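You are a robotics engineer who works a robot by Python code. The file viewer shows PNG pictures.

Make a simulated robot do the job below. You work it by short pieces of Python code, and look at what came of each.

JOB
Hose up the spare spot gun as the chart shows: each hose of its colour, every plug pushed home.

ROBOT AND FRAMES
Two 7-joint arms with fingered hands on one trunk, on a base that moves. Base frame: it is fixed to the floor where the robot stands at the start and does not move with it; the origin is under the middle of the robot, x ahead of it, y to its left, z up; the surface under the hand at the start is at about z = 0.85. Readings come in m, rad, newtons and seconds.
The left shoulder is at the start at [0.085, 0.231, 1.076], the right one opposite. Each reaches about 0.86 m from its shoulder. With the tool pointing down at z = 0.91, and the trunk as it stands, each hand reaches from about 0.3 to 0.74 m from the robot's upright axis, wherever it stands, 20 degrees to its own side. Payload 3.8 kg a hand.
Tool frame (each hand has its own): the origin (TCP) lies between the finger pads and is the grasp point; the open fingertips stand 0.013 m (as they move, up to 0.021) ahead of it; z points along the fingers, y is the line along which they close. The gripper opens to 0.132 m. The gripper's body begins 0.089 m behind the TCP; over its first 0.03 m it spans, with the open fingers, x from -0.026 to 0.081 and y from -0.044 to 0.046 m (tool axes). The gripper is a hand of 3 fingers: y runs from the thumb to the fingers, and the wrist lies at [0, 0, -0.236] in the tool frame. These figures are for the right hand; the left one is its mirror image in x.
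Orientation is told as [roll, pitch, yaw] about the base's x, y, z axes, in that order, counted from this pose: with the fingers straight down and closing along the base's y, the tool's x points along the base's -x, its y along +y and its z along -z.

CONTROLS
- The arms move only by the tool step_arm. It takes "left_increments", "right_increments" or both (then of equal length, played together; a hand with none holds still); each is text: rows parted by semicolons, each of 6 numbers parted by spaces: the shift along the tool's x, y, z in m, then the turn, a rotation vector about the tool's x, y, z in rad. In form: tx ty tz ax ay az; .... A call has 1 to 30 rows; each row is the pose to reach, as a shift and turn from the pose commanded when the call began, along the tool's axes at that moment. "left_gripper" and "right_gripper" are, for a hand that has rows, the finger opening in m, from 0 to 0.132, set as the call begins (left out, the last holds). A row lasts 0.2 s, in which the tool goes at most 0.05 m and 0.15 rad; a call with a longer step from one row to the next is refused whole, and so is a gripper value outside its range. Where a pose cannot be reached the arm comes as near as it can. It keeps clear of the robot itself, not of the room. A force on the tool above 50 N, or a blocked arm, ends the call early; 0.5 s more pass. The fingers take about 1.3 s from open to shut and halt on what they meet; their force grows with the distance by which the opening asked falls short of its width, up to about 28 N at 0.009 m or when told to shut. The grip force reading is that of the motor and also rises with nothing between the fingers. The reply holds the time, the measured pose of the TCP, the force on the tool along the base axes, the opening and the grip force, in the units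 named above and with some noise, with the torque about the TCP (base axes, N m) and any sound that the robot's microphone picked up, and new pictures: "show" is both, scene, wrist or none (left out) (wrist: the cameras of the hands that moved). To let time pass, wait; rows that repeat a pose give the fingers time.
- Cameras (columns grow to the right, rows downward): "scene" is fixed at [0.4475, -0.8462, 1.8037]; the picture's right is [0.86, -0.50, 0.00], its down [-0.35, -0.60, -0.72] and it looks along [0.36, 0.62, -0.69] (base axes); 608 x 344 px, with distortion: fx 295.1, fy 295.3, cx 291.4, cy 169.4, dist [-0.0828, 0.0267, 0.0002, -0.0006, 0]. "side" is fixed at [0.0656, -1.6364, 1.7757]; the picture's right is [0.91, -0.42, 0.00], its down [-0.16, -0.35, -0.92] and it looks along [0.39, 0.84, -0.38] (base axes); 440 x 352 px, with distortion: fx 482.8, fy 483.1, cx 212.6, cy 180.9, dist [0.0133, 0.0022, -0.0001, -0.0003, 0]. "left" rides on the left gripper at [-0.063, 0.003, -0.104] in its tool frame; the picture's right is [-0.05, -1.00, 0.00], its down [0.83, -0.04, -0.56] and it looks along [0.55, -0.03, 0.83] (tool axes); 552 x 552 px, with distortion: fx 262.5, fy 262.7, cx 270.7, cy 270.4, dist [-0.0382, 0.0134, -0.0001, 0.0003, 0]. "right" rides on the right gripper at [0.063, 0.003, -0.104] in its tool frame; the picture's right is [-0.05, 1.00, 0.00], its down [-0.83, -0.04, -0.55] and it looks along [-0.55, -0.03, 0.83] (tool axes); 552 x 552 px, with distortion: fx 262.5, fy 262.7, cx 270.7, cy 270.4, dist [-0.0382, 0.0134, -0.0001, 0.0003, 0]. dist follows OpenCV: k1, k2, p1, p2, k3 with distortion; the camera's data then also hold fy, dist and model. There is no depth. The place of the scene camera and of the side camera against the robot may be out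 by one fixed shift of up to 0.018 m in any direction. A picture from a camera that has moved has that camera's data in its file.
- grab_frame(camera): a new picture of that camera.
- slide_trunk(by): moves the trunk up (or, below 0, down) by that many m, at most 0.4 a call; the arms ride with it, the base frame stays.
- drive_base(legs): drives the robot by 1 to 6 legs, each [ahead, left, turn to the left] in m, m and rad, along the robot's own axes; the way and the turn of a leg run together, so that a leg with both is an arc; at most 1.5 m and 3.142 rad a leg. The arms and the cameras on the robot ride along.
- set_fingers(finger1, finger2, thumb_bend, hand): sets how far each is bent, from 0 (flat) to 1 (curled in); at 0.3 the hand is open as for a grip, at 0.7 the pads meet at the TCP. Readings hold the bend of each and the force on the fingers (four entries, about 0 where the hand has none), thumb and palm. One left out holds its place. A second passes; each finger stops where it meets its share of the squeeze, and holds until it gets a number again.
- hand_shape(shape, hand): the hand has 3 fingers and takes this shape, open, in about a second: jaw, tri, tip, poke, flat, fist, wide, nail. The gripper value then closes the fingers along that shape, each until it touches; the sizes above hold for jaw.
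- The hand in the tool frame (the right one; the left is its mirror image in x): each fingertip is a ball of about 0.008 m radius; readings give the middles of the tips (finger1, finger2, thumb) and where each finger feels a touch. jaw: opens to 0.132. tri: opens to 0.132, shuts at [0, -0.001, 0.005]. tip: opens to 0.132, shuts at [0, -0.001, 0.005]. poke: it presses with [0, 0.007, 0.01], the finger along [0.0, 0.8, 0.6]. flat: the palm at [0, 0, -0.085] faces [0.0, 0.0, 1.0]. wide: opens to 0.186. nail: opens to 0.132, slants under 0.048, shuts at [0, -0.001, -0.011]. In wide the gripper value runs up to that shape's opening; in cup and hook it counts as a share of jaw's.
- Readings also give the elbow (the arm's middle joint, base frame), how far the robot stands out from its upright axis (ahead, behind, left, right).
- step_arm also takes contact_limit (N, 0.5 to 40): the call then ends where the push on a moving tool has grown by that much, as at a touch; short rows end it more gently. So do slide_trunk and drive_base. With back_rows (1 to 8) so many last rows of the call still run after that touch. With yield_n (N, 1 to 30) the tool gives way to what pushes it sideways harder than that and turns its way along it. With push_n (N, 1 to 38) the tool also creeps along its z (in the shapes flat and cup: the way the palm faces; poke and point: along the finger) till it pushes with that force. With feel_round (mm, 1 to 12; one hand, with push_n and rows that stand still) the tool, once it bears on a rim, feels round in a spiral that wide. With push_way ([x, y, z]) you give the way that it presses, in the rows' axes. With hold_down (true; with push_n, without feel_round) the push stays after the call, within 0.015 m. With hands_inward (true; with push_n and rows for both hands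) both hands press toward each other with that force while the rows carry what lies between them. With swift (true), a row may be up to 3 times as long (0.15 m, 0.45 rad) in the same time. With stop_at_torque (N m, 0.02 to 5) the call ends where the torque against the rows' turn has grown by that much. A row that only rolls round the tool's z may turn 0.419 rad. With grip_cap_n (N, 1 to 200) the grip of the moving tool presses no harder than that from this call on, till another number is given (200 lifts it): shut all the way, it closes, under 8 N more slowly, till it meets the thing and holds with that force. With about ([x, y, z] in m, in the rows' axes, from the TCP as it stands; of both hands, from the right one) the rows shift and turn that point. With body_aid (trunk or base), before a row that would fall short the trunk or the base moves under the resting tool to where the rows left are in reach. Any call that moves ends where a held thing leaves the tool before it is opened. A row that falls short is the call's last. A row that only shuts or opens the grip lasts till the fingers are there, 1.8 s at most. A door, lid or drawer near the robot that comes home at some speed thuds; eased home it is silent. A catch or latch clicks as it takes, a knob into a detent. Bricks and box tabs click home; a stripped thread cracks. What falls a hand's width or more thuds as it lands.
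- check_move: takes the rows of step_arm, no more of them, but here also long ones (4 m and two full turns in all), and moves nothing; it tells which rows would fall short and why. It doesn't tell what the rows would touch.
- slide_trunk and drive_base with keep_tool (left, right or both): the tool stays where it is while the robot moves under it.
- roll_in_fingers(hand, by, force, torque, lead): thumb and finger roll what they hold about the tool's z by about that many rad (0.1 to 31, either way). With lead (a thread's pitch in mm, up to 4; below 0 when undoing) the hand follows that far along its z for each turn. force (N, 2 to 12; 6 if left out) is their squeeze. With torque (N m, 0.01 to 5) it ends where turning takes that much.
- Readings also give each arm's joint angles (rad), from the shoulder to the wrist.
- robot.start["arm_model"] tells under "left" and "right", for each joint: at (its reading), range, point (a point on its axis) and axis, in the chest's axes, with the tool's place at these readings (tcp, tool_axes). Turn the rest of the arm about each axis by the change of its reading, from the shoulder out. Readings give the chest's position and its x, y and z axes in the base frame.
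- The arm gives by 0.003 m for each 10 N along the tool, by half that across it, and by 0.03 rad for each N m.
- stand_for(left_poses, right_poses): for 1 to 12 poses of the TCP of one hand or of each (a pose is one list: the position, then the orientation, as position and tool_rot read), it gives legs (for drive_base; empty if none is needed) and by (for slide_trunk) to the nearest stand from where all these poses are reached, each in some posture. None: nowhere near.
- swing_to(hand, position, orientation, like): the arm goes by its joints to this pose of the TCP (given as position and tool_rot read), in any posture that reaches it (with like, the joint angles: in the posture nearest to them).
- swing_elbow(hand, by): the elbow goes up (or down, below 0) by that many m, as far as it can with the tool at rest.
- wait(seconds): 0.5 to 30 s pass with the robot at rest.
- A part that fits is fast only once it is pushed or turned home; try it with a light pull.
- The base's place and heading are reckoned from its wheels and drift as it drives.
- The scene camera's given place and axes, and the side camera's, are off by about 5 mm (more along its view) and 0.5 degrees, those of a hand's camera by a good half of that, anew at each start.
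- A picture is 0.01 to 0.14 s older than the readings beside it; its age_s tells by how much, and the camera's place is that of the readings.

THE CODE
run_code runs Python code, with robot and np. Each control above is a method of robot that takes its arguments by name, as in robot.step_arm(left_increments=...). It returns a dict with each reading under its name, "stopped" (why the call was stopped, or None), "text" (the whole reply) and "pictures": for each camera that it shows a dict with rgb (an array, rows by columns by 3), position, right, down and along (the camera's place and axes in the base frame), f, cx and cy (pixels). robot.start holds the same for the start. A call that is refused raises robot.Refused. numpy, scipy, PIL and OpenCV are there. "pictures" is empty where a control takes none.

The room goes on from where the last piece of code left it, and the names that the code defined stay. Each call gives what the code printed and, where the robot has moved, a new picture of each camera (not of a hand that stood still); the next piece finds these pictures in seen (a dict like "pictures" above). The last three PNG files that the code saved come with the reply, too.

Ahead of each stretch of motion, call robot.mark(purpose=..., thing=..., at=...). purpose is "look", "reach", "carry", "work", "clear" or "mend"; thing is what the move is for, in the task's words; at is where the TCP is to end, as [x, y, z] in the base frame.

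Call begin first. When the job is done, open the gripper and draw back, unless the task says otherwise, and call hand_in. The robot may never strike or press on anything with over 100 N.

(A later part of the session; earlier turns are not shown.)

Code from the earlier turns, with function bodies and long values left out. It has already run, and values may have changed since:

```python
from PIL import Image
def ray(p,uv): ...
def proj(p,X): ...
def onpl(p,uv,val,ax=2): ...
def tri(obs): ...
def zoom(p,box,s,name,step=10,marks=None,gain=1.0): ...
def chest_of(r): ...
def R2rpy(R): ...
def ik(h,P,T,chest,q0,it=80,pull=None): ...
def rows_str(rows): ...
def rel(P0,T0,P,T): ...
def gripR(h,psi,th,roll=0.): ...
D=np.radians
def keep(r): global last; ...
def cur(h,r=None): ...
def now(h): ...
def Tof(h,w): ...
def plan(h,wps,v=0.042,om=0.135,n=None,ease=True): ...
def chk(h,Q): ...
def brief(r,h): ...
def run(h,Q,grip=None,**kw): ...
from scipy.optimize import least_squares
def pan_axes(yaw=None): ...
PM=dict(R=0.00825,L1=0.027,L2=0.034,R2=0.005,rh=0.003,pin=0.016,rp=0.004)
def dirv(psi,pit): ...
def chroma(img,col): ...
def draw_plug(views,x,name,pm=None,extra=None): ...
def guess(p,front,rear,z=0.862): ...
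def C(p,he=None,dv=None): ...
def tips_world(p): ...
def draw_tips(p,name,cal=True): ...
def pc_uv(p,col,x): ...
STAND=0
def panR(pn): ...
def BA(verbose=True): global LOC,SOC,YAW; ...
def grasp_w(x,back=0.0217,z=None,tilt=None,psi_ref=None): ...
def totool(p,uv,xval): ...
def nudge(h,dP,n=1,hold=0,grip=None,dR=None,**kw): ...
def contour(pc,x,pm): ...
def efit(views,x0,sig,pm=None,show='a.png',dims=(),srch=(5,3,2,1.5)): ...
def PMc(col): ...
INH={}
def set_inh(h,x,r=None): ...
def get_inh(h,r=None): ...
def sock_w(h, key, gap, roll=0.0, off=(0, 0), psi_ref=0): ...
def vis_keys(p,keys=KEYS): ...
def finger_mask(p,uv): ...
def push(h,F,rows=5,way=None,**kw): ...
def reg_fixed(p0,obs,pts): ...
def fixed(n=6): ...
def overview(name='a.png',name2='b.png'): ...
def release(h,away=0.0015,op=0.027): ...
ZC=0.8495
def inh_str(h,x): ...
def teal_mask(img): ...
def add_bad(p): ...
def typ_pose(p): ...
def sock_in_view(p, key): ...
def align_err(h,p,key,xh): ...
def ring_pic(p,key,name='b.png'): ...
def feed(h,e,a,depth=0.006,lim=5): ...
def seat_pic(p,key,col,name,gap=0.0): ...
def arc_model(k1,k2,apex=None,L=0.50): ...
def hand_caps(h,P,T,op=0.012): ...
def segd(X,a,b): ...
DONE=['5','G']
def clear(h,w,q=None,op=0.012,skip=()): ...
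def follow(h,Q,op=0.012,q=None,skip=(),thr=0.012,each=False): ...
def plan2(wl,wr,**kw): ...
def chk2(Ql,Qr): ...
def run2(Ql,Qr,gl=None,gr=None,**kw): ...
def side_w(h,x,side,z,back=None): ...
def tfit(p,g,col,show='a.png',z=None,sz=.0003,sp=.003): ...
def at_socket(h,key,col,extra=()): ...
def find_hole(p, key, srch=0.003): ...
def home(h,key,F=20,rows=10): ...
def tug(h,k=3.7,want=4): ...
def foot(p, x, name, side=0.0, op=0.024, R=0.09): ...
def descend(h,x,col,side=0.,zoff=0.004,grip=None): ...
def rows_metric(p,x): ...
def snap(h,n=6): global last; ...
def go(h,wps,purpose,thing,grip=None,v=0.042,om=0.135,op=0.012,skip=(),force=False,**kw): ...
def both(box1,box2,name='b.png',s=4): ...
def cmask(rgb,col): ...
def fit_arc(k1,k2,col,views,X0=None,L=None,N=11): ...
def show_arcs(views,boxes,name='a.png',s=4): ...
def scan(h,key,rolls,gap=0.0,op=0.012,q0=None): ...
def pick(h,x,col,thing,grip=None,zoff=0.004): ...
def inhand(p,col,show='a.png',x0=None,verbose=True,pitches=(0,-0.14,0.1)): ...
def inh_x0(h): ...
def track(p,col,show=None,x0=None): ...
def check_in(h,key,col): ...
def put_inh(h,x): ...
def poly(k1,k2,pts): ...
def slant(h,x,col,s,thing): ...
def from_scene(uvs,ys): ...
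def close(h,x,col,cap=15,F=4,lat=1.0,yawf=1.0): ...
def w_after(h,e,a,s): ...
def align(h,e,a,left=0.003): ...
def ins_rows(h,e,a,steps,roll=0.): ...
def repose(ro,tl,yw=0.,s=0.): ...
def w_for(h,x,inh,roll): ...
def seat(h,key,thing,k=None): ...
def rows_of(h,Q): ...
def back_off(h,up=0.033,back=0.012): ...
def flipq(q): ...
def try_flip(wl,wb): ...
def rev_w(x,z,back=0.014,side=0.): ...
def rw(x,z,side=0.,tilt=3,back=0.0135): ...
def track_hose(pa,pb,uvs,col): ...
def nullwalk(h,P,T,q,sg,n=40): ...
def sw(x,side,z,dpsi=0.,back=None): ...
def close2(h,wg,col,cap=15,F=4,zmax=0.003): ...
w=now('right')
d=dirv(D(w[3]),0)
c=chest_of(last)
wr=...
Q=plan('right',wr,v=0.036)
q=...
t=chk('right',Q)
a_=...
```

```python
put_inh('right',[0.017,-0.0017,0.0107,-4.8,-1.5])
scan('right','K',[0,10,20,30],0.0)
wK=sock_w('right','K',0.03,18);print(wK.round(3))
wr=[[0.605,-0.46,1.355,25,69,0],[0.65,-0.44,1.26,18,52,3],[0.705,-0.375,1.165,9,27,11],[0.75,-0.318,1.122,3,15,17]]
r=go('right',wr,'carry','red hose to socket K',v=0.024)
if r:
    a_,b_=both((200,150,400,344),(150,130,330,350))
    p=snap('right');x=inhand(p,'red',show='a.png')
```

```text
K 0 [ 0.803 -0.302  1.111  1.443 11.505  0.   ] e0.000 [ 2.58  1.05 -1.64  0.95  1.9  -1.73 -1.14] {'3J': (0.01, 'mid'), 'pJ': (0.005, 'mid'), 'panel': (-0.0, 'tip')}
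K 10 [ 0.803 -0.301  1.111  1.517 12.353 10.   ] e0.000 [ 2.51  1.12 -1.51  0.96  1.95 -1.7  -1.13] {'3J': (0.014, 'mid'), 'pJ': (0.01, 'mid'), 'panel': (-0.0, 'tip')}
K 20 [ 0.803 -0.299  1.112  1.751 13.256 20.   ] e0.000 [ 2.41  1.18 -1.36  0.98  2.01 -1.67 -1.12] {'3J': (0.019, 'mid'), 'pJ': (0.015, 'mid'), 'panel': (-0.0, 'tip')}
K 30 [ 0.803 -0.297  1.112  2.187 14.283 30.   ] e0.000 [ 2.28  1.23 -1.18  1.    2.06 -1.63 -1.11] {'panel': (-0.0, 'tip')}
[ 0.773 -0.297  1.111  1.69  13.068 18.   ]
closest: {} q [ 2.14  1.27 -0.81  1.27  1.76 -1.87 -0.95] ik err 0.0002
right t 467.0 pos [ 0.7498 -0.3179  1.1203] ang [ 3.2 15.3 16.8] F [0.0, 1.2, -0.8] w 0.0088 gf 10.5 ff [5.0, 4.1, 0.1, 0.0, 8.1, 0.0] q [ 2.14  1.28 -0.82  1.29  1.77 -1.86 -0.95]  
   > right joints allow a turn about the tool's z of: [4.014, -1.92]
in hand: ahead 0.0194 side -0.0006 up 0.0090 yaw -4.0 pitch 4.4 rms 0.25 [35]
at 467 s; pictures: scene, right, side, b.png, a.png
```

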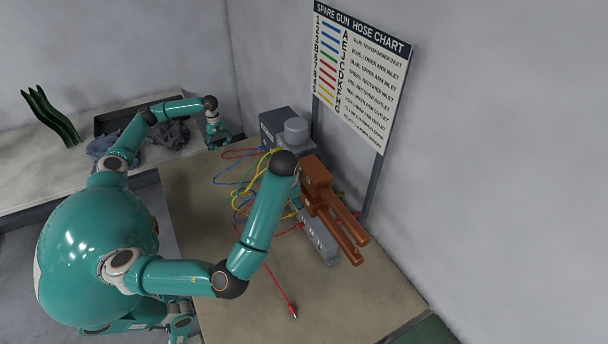

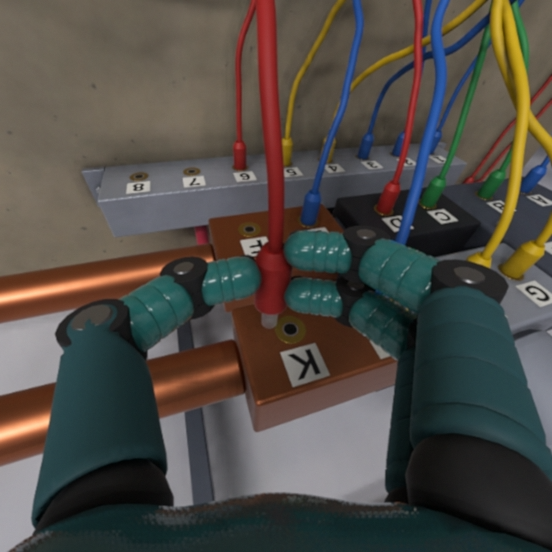

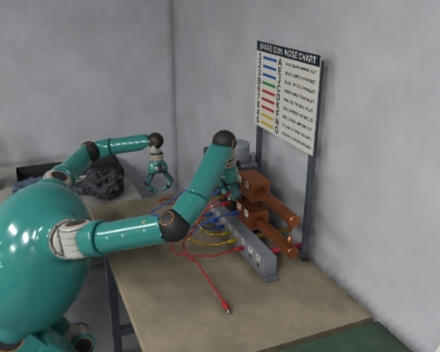

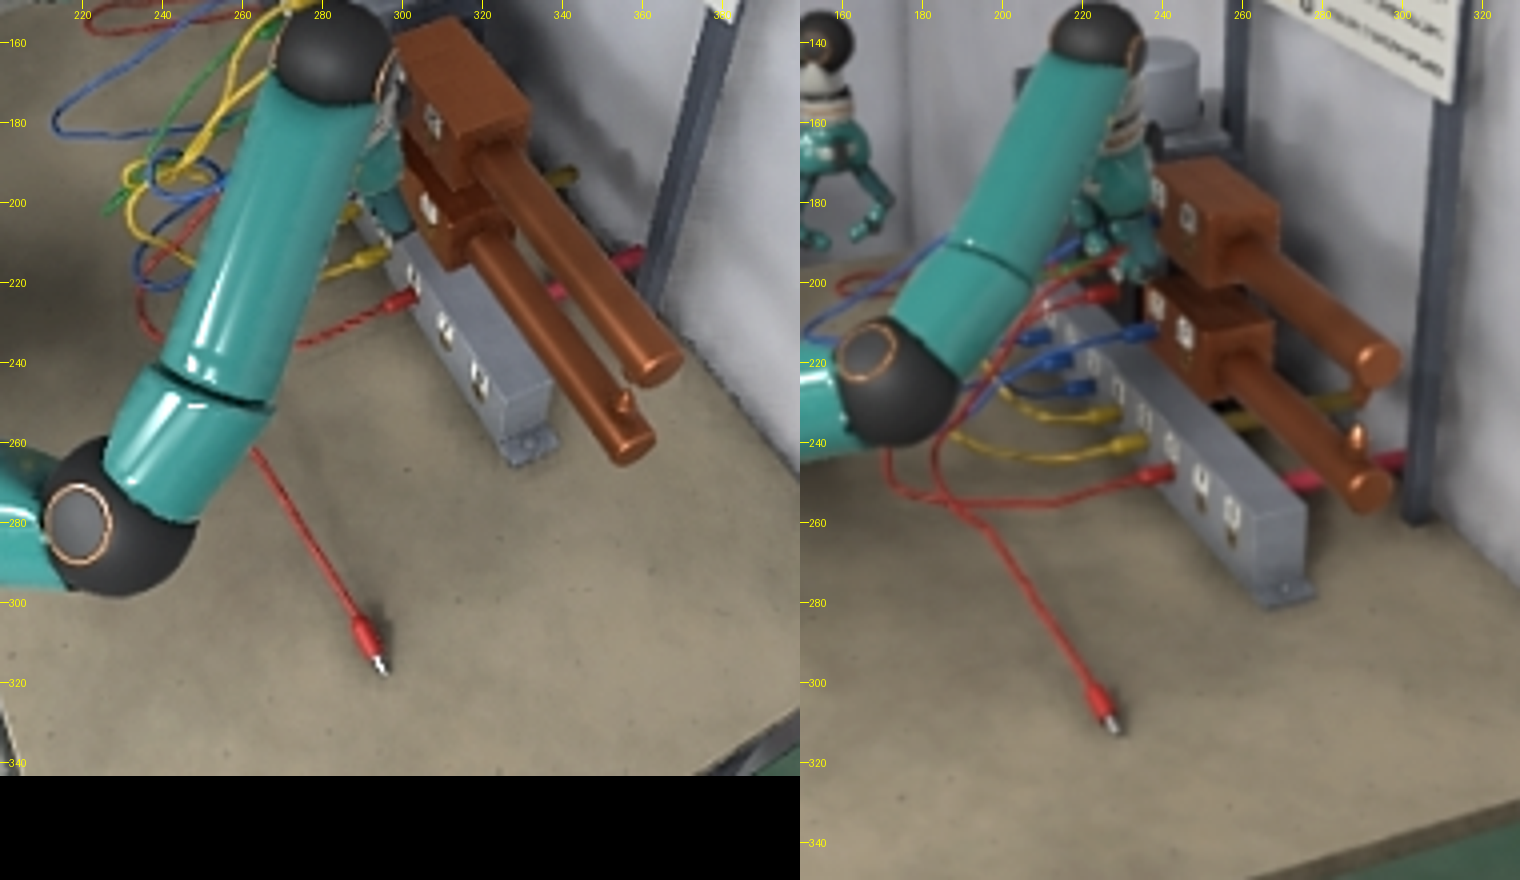

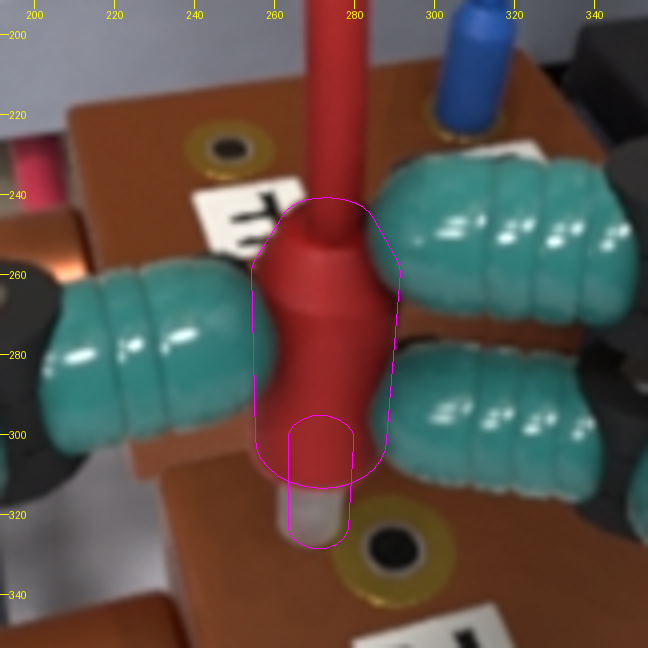

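```python
put_inh('right',[0.0172,-0.0016,0.0108,-5.3,2.0])
wK=sock_w('right','K',0.027,18);print(wK.round(3))
r=go('right',[wK],'carry','red hose to socket K',v=0.02)
p,e,a=at_socket('right','K','red')
```

```text
[ 0.775 -0.298  1.112  2.214  9.718 18.   ]
closest: {} q [ 2.19  1.13 -0.88  1.06  1.74 -1.91 -1.01] ik err 0.0000
right t 468.1 pos [ 0.7752 -0.2966  1.1127] ang [ 2.1  9.3 18.4] F [0.4, -0.6, -0.1] w 0.0088 gf 10.4 ff [5.0, 4.2, 0.1, 0.1, 8.1, 0.1] q [ 2.21  1.14 -0.92  1.05  1.77 -1.9  -1.02]  
   > right joints allow a turn about the tool's z of: [4.014, -1.92]
in hand: ahead 0.0202 side -0.0009 up 0.0090 yaw -3.3 pitch 6.2 rms 0.22 [33]
7 [-0.7 -0.3] 0.07  | 8 [-0.5 -0.2] 0.1  | F [-0.5 -0.3] 0.05  | 
hole [267.2 335.4] 0.05 vs [267.1 335.6]
err [ 0.0095 -0.0023 -0.0001] [-0.6145 -4.1649]
at 469 s; pictures: scene, right, side, a.png, b.png
```

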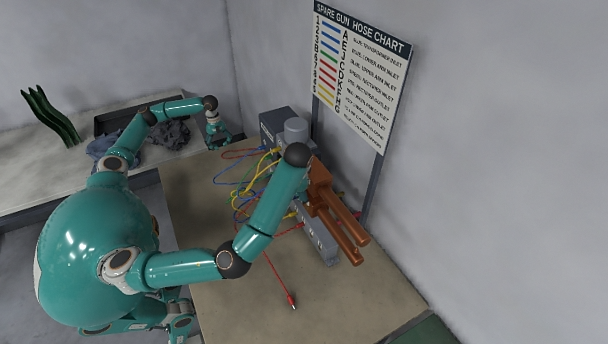

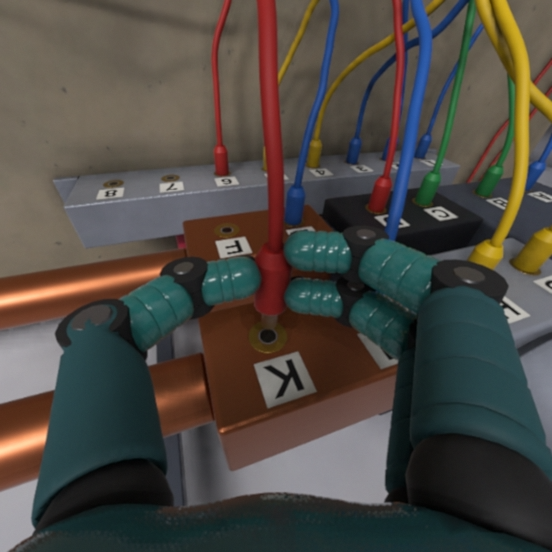

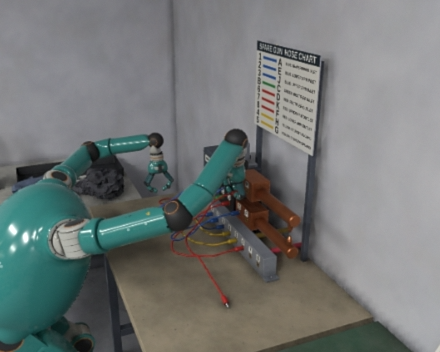

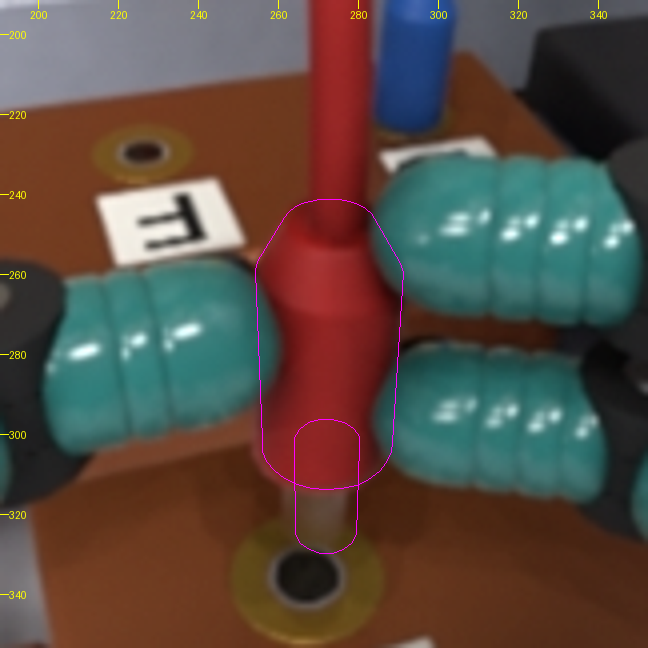

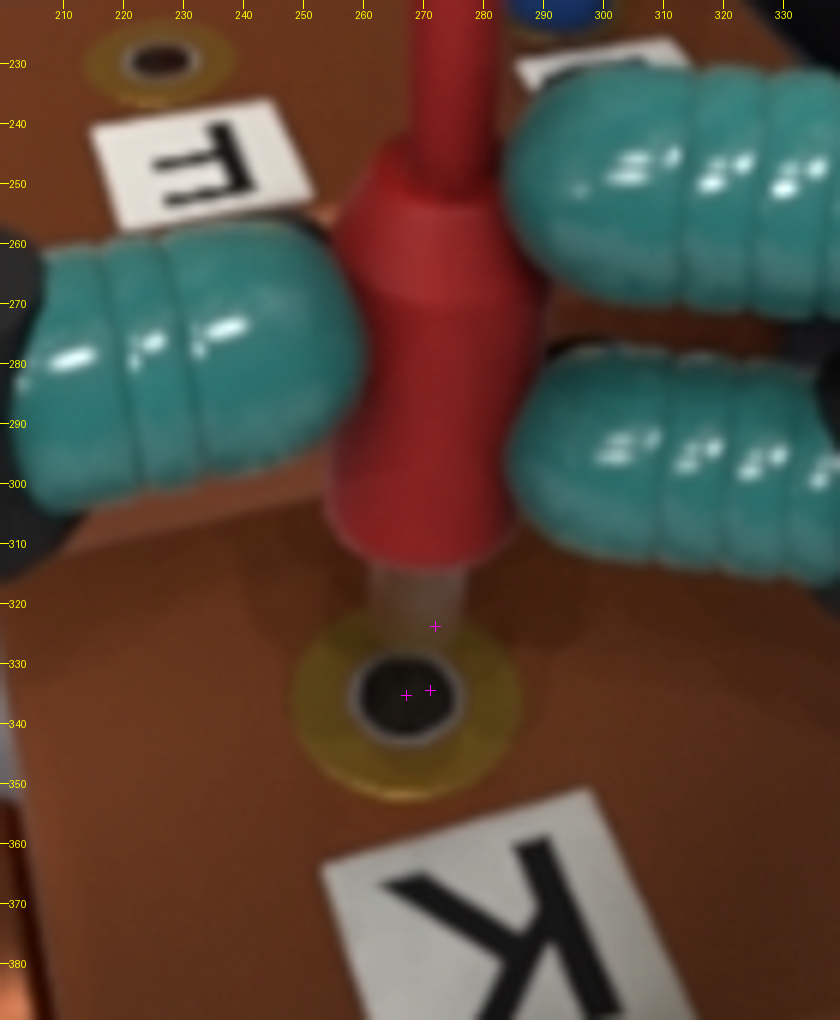

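```python
def manual(p,rows,pin_col,rear_col,tip_row=None,up=0.0108,sup=0.0006,show='a.png',col='red'):
    h=p['hand'];P_,T_=cur(h,p['r']);G=gripR(h,0,D(10));M=G@T_.T
    q=dict(p);q['position']=M@(p['position']-P_)
    for k in ('right','down','along'):q[k]=M@p[k]
    q['r']=dict(p['r']);q['r'][h+'_position']=[0,0,0];q['r'][h+'_tool_rot']=list(R2rpy(G));pc=C(q)
    def f(v):
        x=np.r_[v[:3]*1e-3,D(v[3]),D(v[4])];d=dirv(x[3],x[4]);uv=proj(pc,[x[:3]+d*0.010,x[:3]-d*PM['L2']])
        o=list((rows_metric(q,x)-rows)/0.4)+[(uv[0,0]-pin_col)/0.4,(uv[1,0]-rear_col)/0.5,(x[2]-up)/sup]
        if tip_row:
            u=pc['position']-x[:3];u-=(u@d)*d;u/=np.linalg.norm(u);o.append((proj(pc,[x[:3]+d*PM['pin']+u*PM['rp']])[0,1]-tip_row)/0.7)
        return np.array(o)
    s=least_squares(f,[17,0,11,0,0]);x=np.r_[s.x[:3]*1e-3,D(s.x[3]),D(s.x[4])]
    print('in hand',s.x.round(1),'res',s.fun.round(1));draw_plug([pc],x,show,PMc(col));INH[h]=(G.T@x[:3],G.T@dirv(x[3],x[4]));return get_inh(h,p['r'])
xh=manual(p,[314.3,270.7,253.0],269.0,273.8,329)
e,a=align_err('right',p,'K',xh);print(e,a);ring_pic(p,'K')
```

```text
in hand [17.3 -1.9 11.  -5.9  4.4] res [-0.7 -0.2  0.5  0.  -0.   0.4  0.6]
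[ 0.0122  0.0001 -0.0011] [ 1.2809 -1.7025]
at 469 s; pictures: a.png, b.png
```

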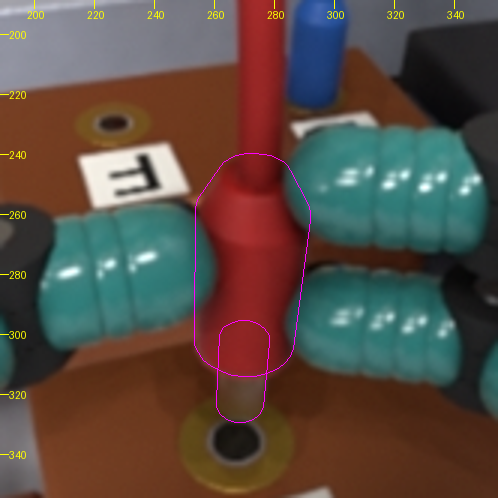

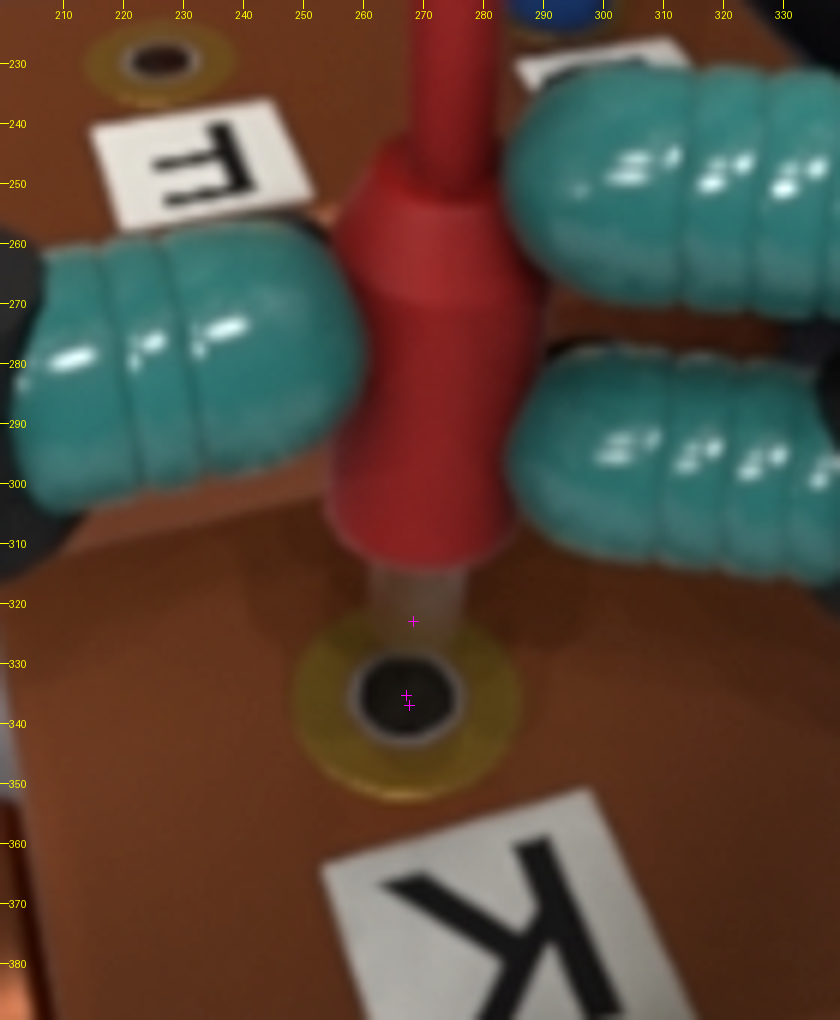

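```python
keepI=INH['right']
robot.mark(purpose='work',thing='red hose plug into socket K',at=[float(v) for v in sock_w('right','K',0,18)[:3]])
r=feed('right',e,a,depth=0.0085)
p=snap('right');p['stand']=STAND;e,a=align_err('right',p,'K',get_inh('right'));print(e,a);ring_pic(p,'K')
w=now('right');w[:3]+=pan_axes()[0]*0.012;print(chk('right',[w])[:200])
```

```text
right t 470.8 pos [ 0.7941 -0.2986  1.1122] ang [ 2.8  7.7 18.2] F [2.7, -1.4, -0.9] w 0.0085 gf 15.1 ff [6.4, 6.3, 0.1, 0.1, 13.4, 0.1] q [ 2.26  1.05 -0.94  0.85  1.72 -1.93 -1.14] STOP stopped in row 6 (right hand): the force on the tool changed by as much as was asked; the commanded pose now lies on the row's line, as far along as the tool got
   > right joints allow a turn about the tool's z of: [4.189, -1.745]
   > stopped in row 6 (right hand): the force on the tool changed by as much as was asked; the commanded pose now lies on the row's line, as far along as the tool got
[-0.0074 -0.0011 -0.0009] [ 0.1115 -0.1777]
every row is in reach
right fingertips at the last pose, as now bent (base frame): [[0.79, -0.292, 1.127], [0.814, -0.292, 1.129], [0.803, -0.317, 1.12]]
at 471 s; pictures: scene, right, side, b.png
```

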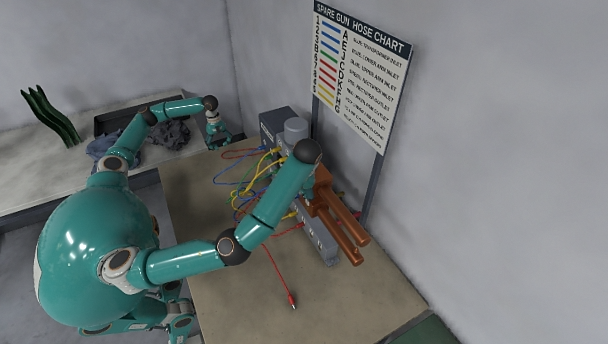

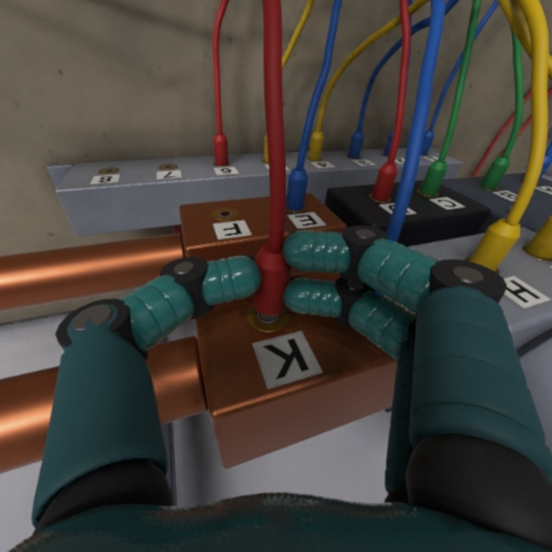

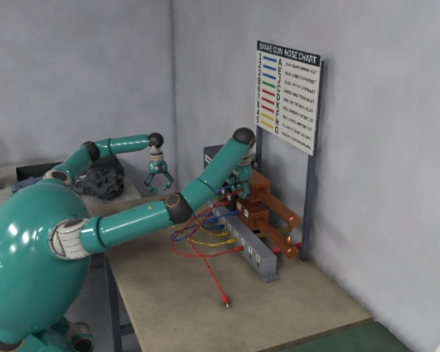

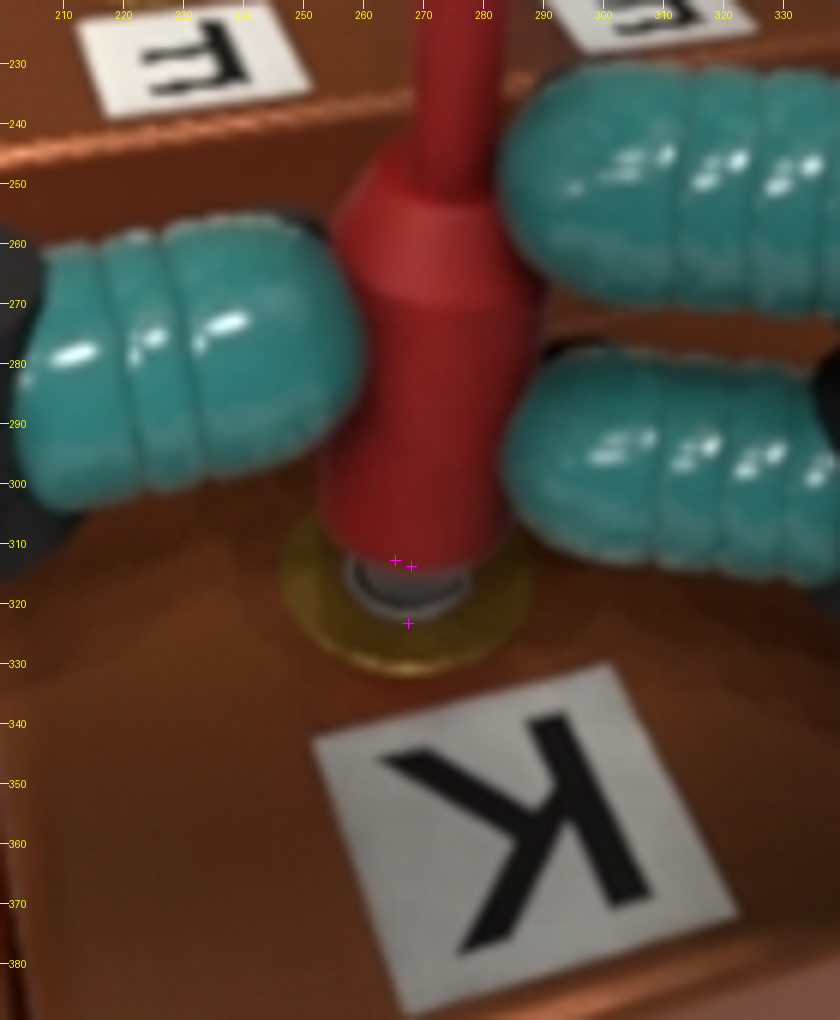

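```python
ok=seat('right','K','red',k=2.4);print(ok,DONE)
a_,b_=fixed(10)
i1=np.array(zoom(a_,(265,270,315,320),14,None,step=5,gain=1.3));i2=np.array(zoom(b_,(200,270,250,320),14,None,step=5,gain=1.2))
Image.fromarray(np.hstack([i1,i2])).save('c.png')
```

```text
right t 473.1 pos [ 0.8032 -0.3003  1.1136] ang [ 2.8  7.5 18.2] F [-17.4, -1.7, -3.4] w 0.0083 gf 14.7 ff [8.2, 6.4, 0.0, 0.0, 15.2, 0.0] q [ 2.29  0.99 -0.96  0.71  1.69 -1.94 -1.22]  
   > right joints allow a turn about the tool's z of: [4.189, -1.745]
   > heard: snap
[-11.22, -0.85, -1.92] [0.06, -0.11, -0.05] [[0.0076, 0.0067, -0.0066], [-0.009, 0.0064, -0.007], [-0.0021, -0.0075, -0.0072]]
right t 473.9 pos [ 0.8017 -0.3     1.1124] ang [ 2.6  7.8 18.2] F [4.5, -4.3, 2.0] w 0.0078 gf 15.4 ff [5.3, 7.8, 0.0, 0.0, 15.2, 0.0] q [ 2.27  1.02 -0.94  0.78  1.7  -1.94 -1.18]  
   > right joints allow a turn about the tool's z of: [4.189, -1.745]
pull 4.7 N
right t 476.1 pos [ 0.8017 -0.3001  1.1123] ang [ 2.6  7.8 18.2] F [0.1, 0.1, 0.3] w 0.0223 gf 0.1 ff [0.0, 0.0, 0.0, 0.1, 0.0, 0.1] q [ 2.28  1.02 -0.95  0.77  1.7  -1.94 -1.18]  
   > right joints allow a turn about the tool's z of: [4.189, -1.745]
True ['5', 'G', '6', 'D', '4', 'H', 'J', '3', 'E', '2', 'C', 'B', '1', 'A', 'K']
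at 476 s; pictures: scene, right, side, b.png, c.png
```

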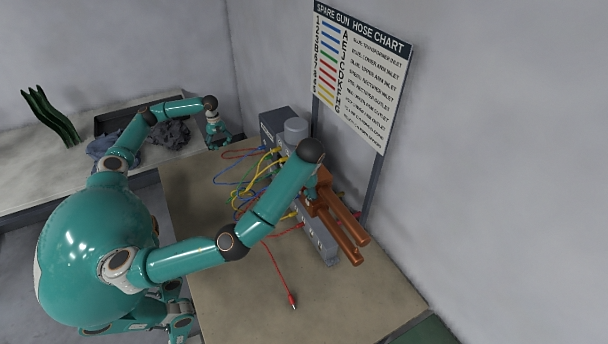

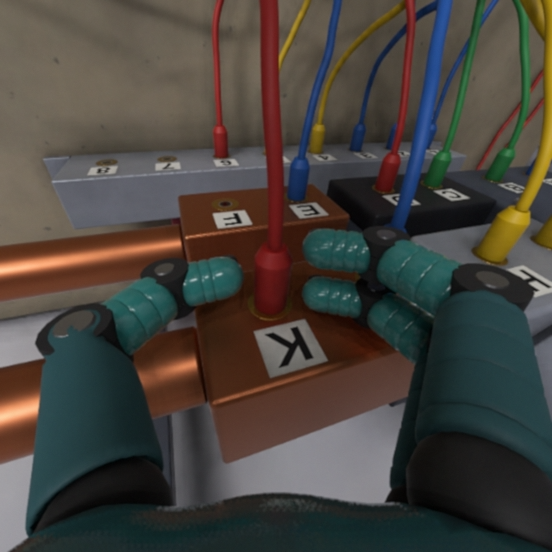

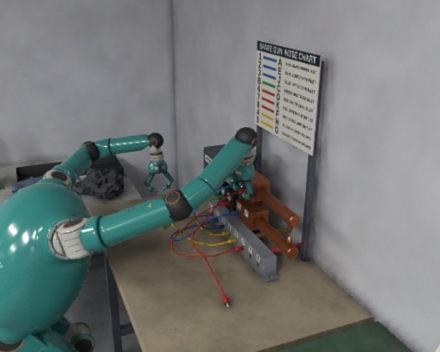

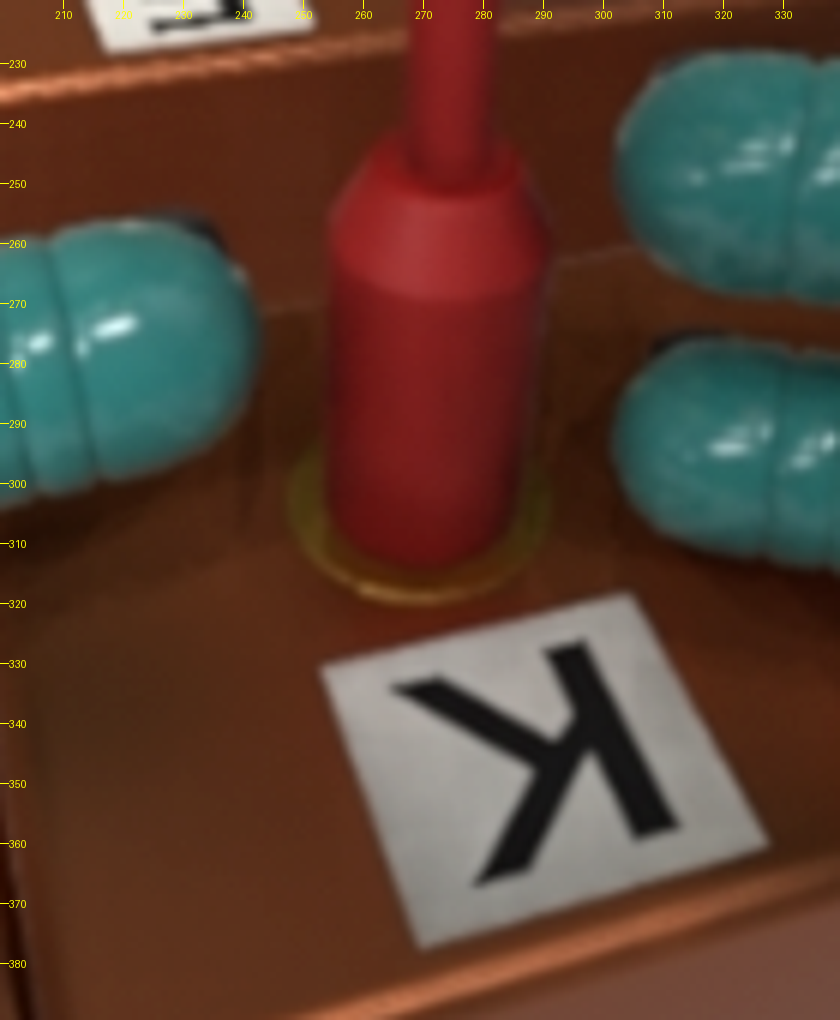

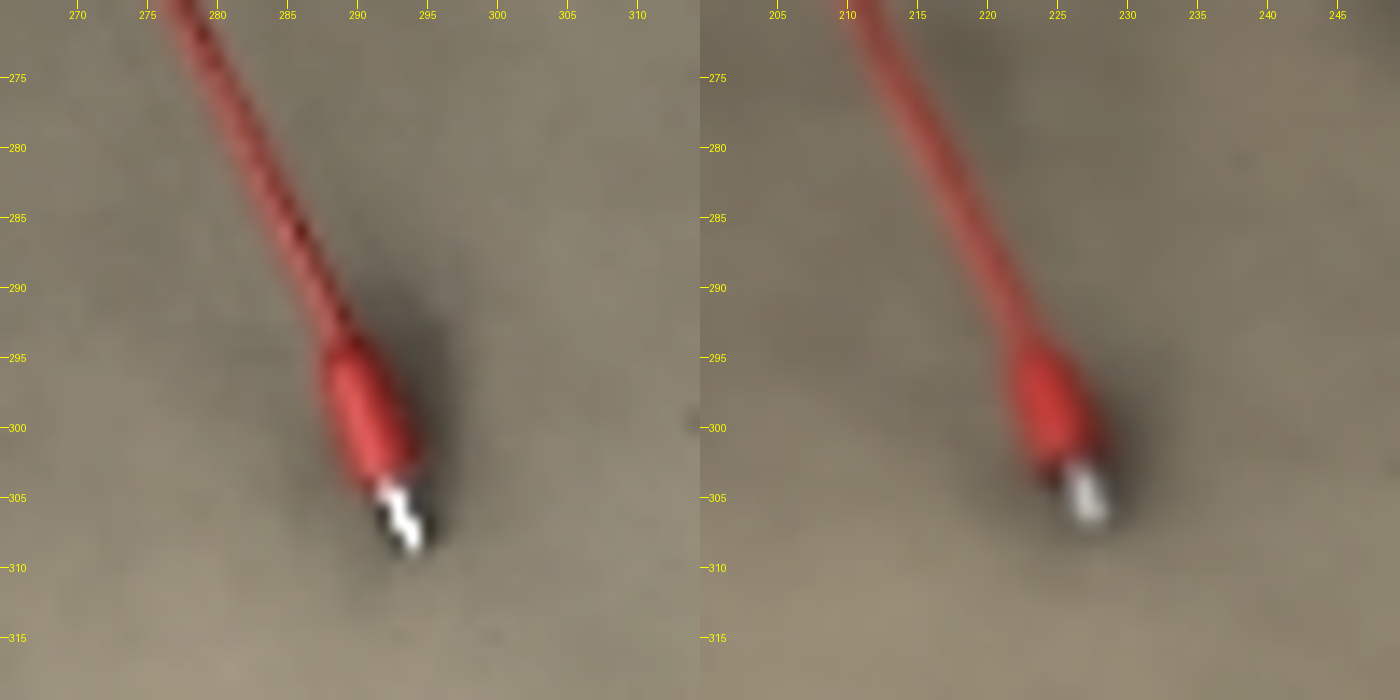

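```python
f_,e1_=tri([(a_,(292.3,303.7)),(b_,(226.2,302.5))]);r_,e2_=tri([(a_,(288.8,294)),(b_,(222.7,294))]);print(f_.round(4),e1_,r_.round(4),e2_)
def track_hose(pa,pb,uvs,col,yr=(-0.7,0.4)):
    m=cmask(pb['rgb'],col);ys,xs=np.nonzero(m);out=[]
    for uv in uvs:
        v=ray(pa,uv);ts=np.linspace(0.5,1.6,1100);X=pa['position']+np.outer(ts,v);X=X[(X[:,2]>0.85)&(X[:,1]<yr[1])&(X[:,1]>yr[0])];U=proj(pb,X)
        d=np.min(np.hypot(U[:,0,None]-xs,U[:,1,None]-ys),axis=1);k=np.nonzero(d<d.min()+0.4)[0];print(uv,X[k[0]].round(3),X[k[-1]].round(3),d.min().round(1))
track_hose(a_,b_,[(285,285.5),(281,277),(277.7,270),(272,258),(266,247)],'red',(-0.6,-0.33))
g=guess(a_,(292.3,303.7),(288.8,294),0.862);print(g[:3].round(4),np.degrees(g[3]))
```

```text
[ 0.6354 -0.5189  0.8618] [array([ 0.2, -0. ]), array([-0.2,  0. ])] [ 0.6384 -0.4897  0.8736] [array([-0.1, -0. ]), array([ 0.1, -0. ])]
(285, 285.5) [ 0.603 -0.533  1.057] [ 0.637 -0.469  0.898] 0.0
(281, 277) [ 0.565 -0.59   1.246] [ 0.646 -0.424  0.87 ] 0.1
(277.7, 270) [ 0.57  -0.564  1.227] [ 0.647 -0.4    0.879] 0.0
(272, 258) [ 0.585 -0.505  1.175] [ 0.648 -0.358  0.893] 0.1
(266, 247) [ 0.587 -0.468  1.17 ] [ 0.641 -0.33   0.931] 0.1
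[ 0.6348 -0.5188  0.862 ] -100.65939758546419
at 476 s; pictures: none, as the robot has not moved
```

```python
g=np.r_[0.6354,-0.5189,0.861,D(-97),D(-15)]
hv=side_w('right',g,0,0.915);hv[4]=2;print(hv.round(3))
r=go('right',[back_off('right',0.03,0.014),[0.75,-0.39,1.13,-15,8,14],[0.69,-0.49,1.035,-60,5,4],hv],'reach','red hose free plug',op=0.024,skip=('K',))
if r:
    p=snap('right',10);add_bad(p);zoom(p,(180,100,360,300),5,'b.png',gain=1.3,marks=proj(C(p),[g[:3]]))
    for pt in (-0.1,-0.3):
        g[4]=pt;x=efit([p],g,[.005,.005,.002,.2,.25],PMc('red'),show='a.png',srch=(7,5,3.5,2.5,1.5));print(x[:3].round(4),np.degrees(x[3:]).round(1),efit.rms,efit.n)
```

```text
[  0.637  -0.502   0.915 -97.      2.      0.   ]
closest: {'panel': (0.011, 'tip', 0)} q [ 1.8   1.78 -1.17  1.72  1.78 -1.63  0.52] ik err 0.0000
right t 479.8 pos [ 0.6369 -0.5009  0.9158] ang [-96.8   1.8  -0.5] F [0.3, 0.1, 0.4] w 0.0223 gf 0.1 ff [0.1, 0.0, 0.0, 0.0, 0.1, 0.0] q [ 1.87  1.78 -1.25  1.71  1.79 -1.63  0.51]  
   > right joints allow a turn about the tool's z of: [2.443, -3.491]
[ 0.6393 -0.5183  0.8606] [-98.8 -14. ] 0.3170527628041261 [64]
[ 0.6393 -0.5183  0.8606] [-98.8 -14. ] 0.3144921910552882 [64]
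at 480 s; pictures: scene, right, side, b.png, a.png
```

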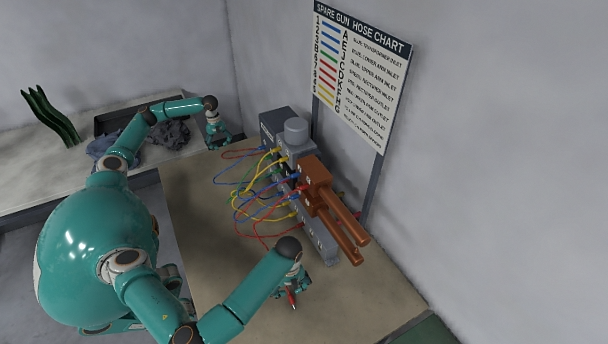

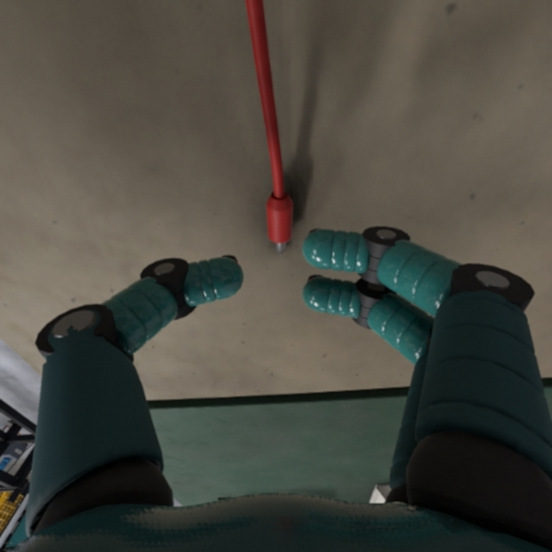

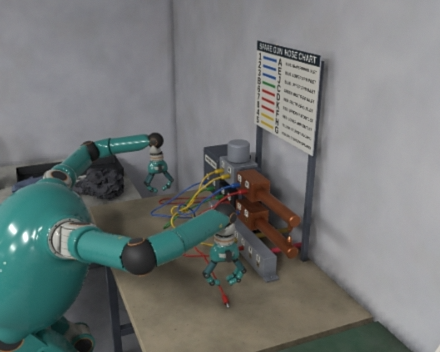

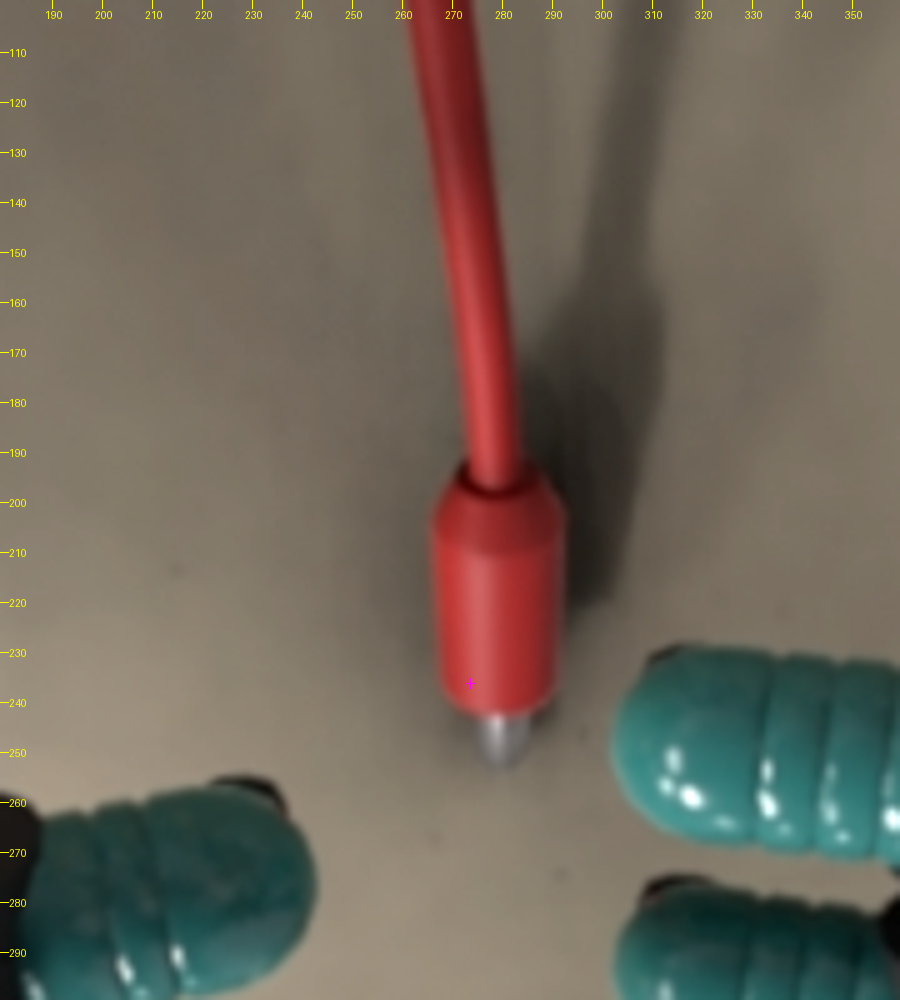

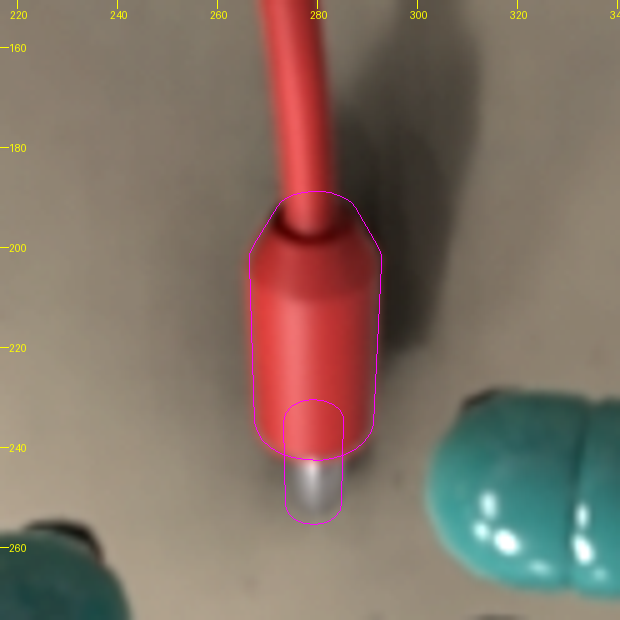

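```python
inh=[0.0165,0,0.0115,0,-2]
wg=w_for('right',x,inh,0);print(wg.round(4));mid=wg.copy();mid[2]+=0.026
robot.mark(purpose='reach',thing='red hose free plug',at=[float(v) for v in wg[:3]])
r=run('right',plan('right',[mid,wg],v=0.016))
p=snap('right',10);add_bad(p);x=efit([p],x,[.004,.004,.001,.15,.08],PMc('red'),show='a.png',srch=(5,3.5,2.5,1.5));print(x[:3].round(4),np.degrees(x[3:]).round(1),efit.rms,efit.n)
wg=w_for('right',x,inh,0);print(wg.round(4),(wg-now('right')).round(4))
```

```text
[  0.6421  -0.5      0.8528 -98.7982  -2.0315   0.    ]
right t 481.2 pos [ 0.6415 -0.5003  0.8551] ang [-99.   -2.    0.2] F [0.1, 0.2, 0.9] w 0.0223 gf 0.0 ff [0.0, 0.0, 0.1, 0.0, 0.0, 0.1] q [ 1.73  1.78 -1.3   1.71  1.81 -1.42  0.51]  
   > right joints allow a turn about the tool's z of: [2.443, -3.491]
[ 0.6383 -0.5188  0.8591] [-98.9 -15.9] 0.2724572083666115 [64]
[  0.6412  -0.5002   0.8519 -98.8912  -3.8843   0.    ] [ 0.0003  0.0015 -0.0013  0.1239 -1.8789 -0.229 ]
at 481 s; pictures: scene, right, side, a.png
```

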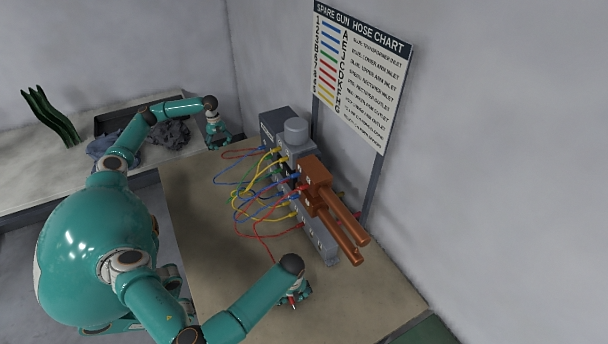

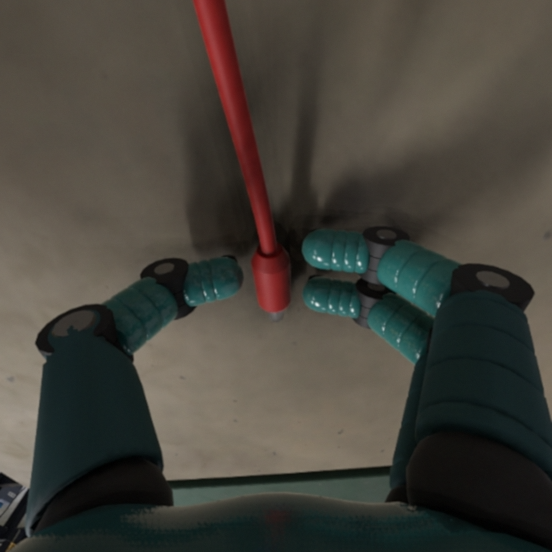

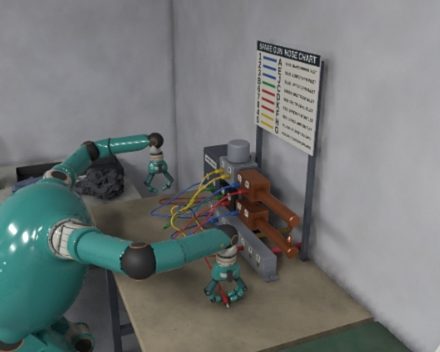

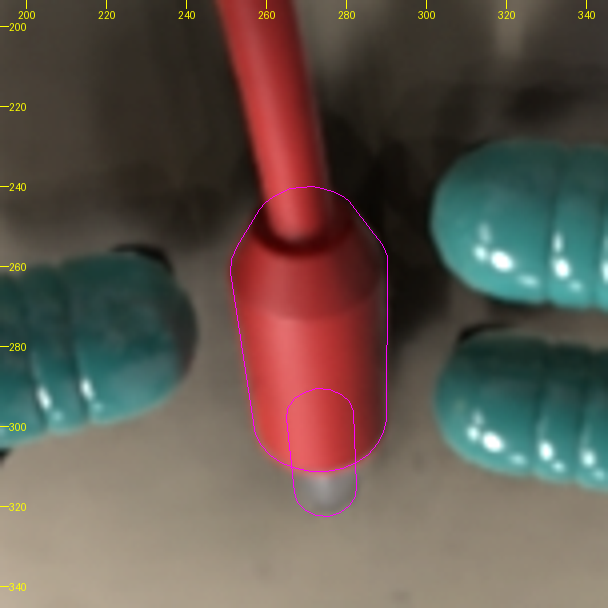

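```python
h='right';dP=(wg-now(h))[:3];dP[2]-=0.0005
r=nudge(h,dP,n=1,hold=4,grip=0.0,grip_cap_n=15)
if min(r[h+'_finger forces'][:2])<2: r=keep(robot.wait(seconds=0.5));brief(r,h)
print(r.get(h+'_touch'),r[h+'_fingertips'])
p=snap(h,10);x=inhand(p,'red',show='b.png',pitches=(0,-0.1,0.1));print('rows',rows_metric(p,x).round(1))
```

```text
right t 482.5 pos [ 0.6423 -0.4994  0.8525] ang [-99.   -2.    0.2] F [-0.5, -0.1, 0.2] w 0.0112 gf 15.7 ff [4.8, 6.3, 0.1, 0.1, 11.6, 0.1] q [ 1.73  1.78 -1.3   1.72  1.81 -1.41  0.51]  
   > right joints allow a turn about the tool's z of: [2.443, -3.491]
[[0.0089, 0.0075, -0.0128], [-0.011, 0.0074, -0.01], [0.001, -0.0073, -0.0135]] [[0.012, 0.0113, -0.0122], [-0.0127, 0.0131, -0.011], [0.0, -0.0139, -0.0132]]
in hand: ahead 0.0169 side -0.0004 up 0.0111 yaw -4.0 pitch -5.3 rms 0.27 [39]
rows [316.6 281.5 264.6]
at 483 s; pictures: scene, right, side, b.png
```

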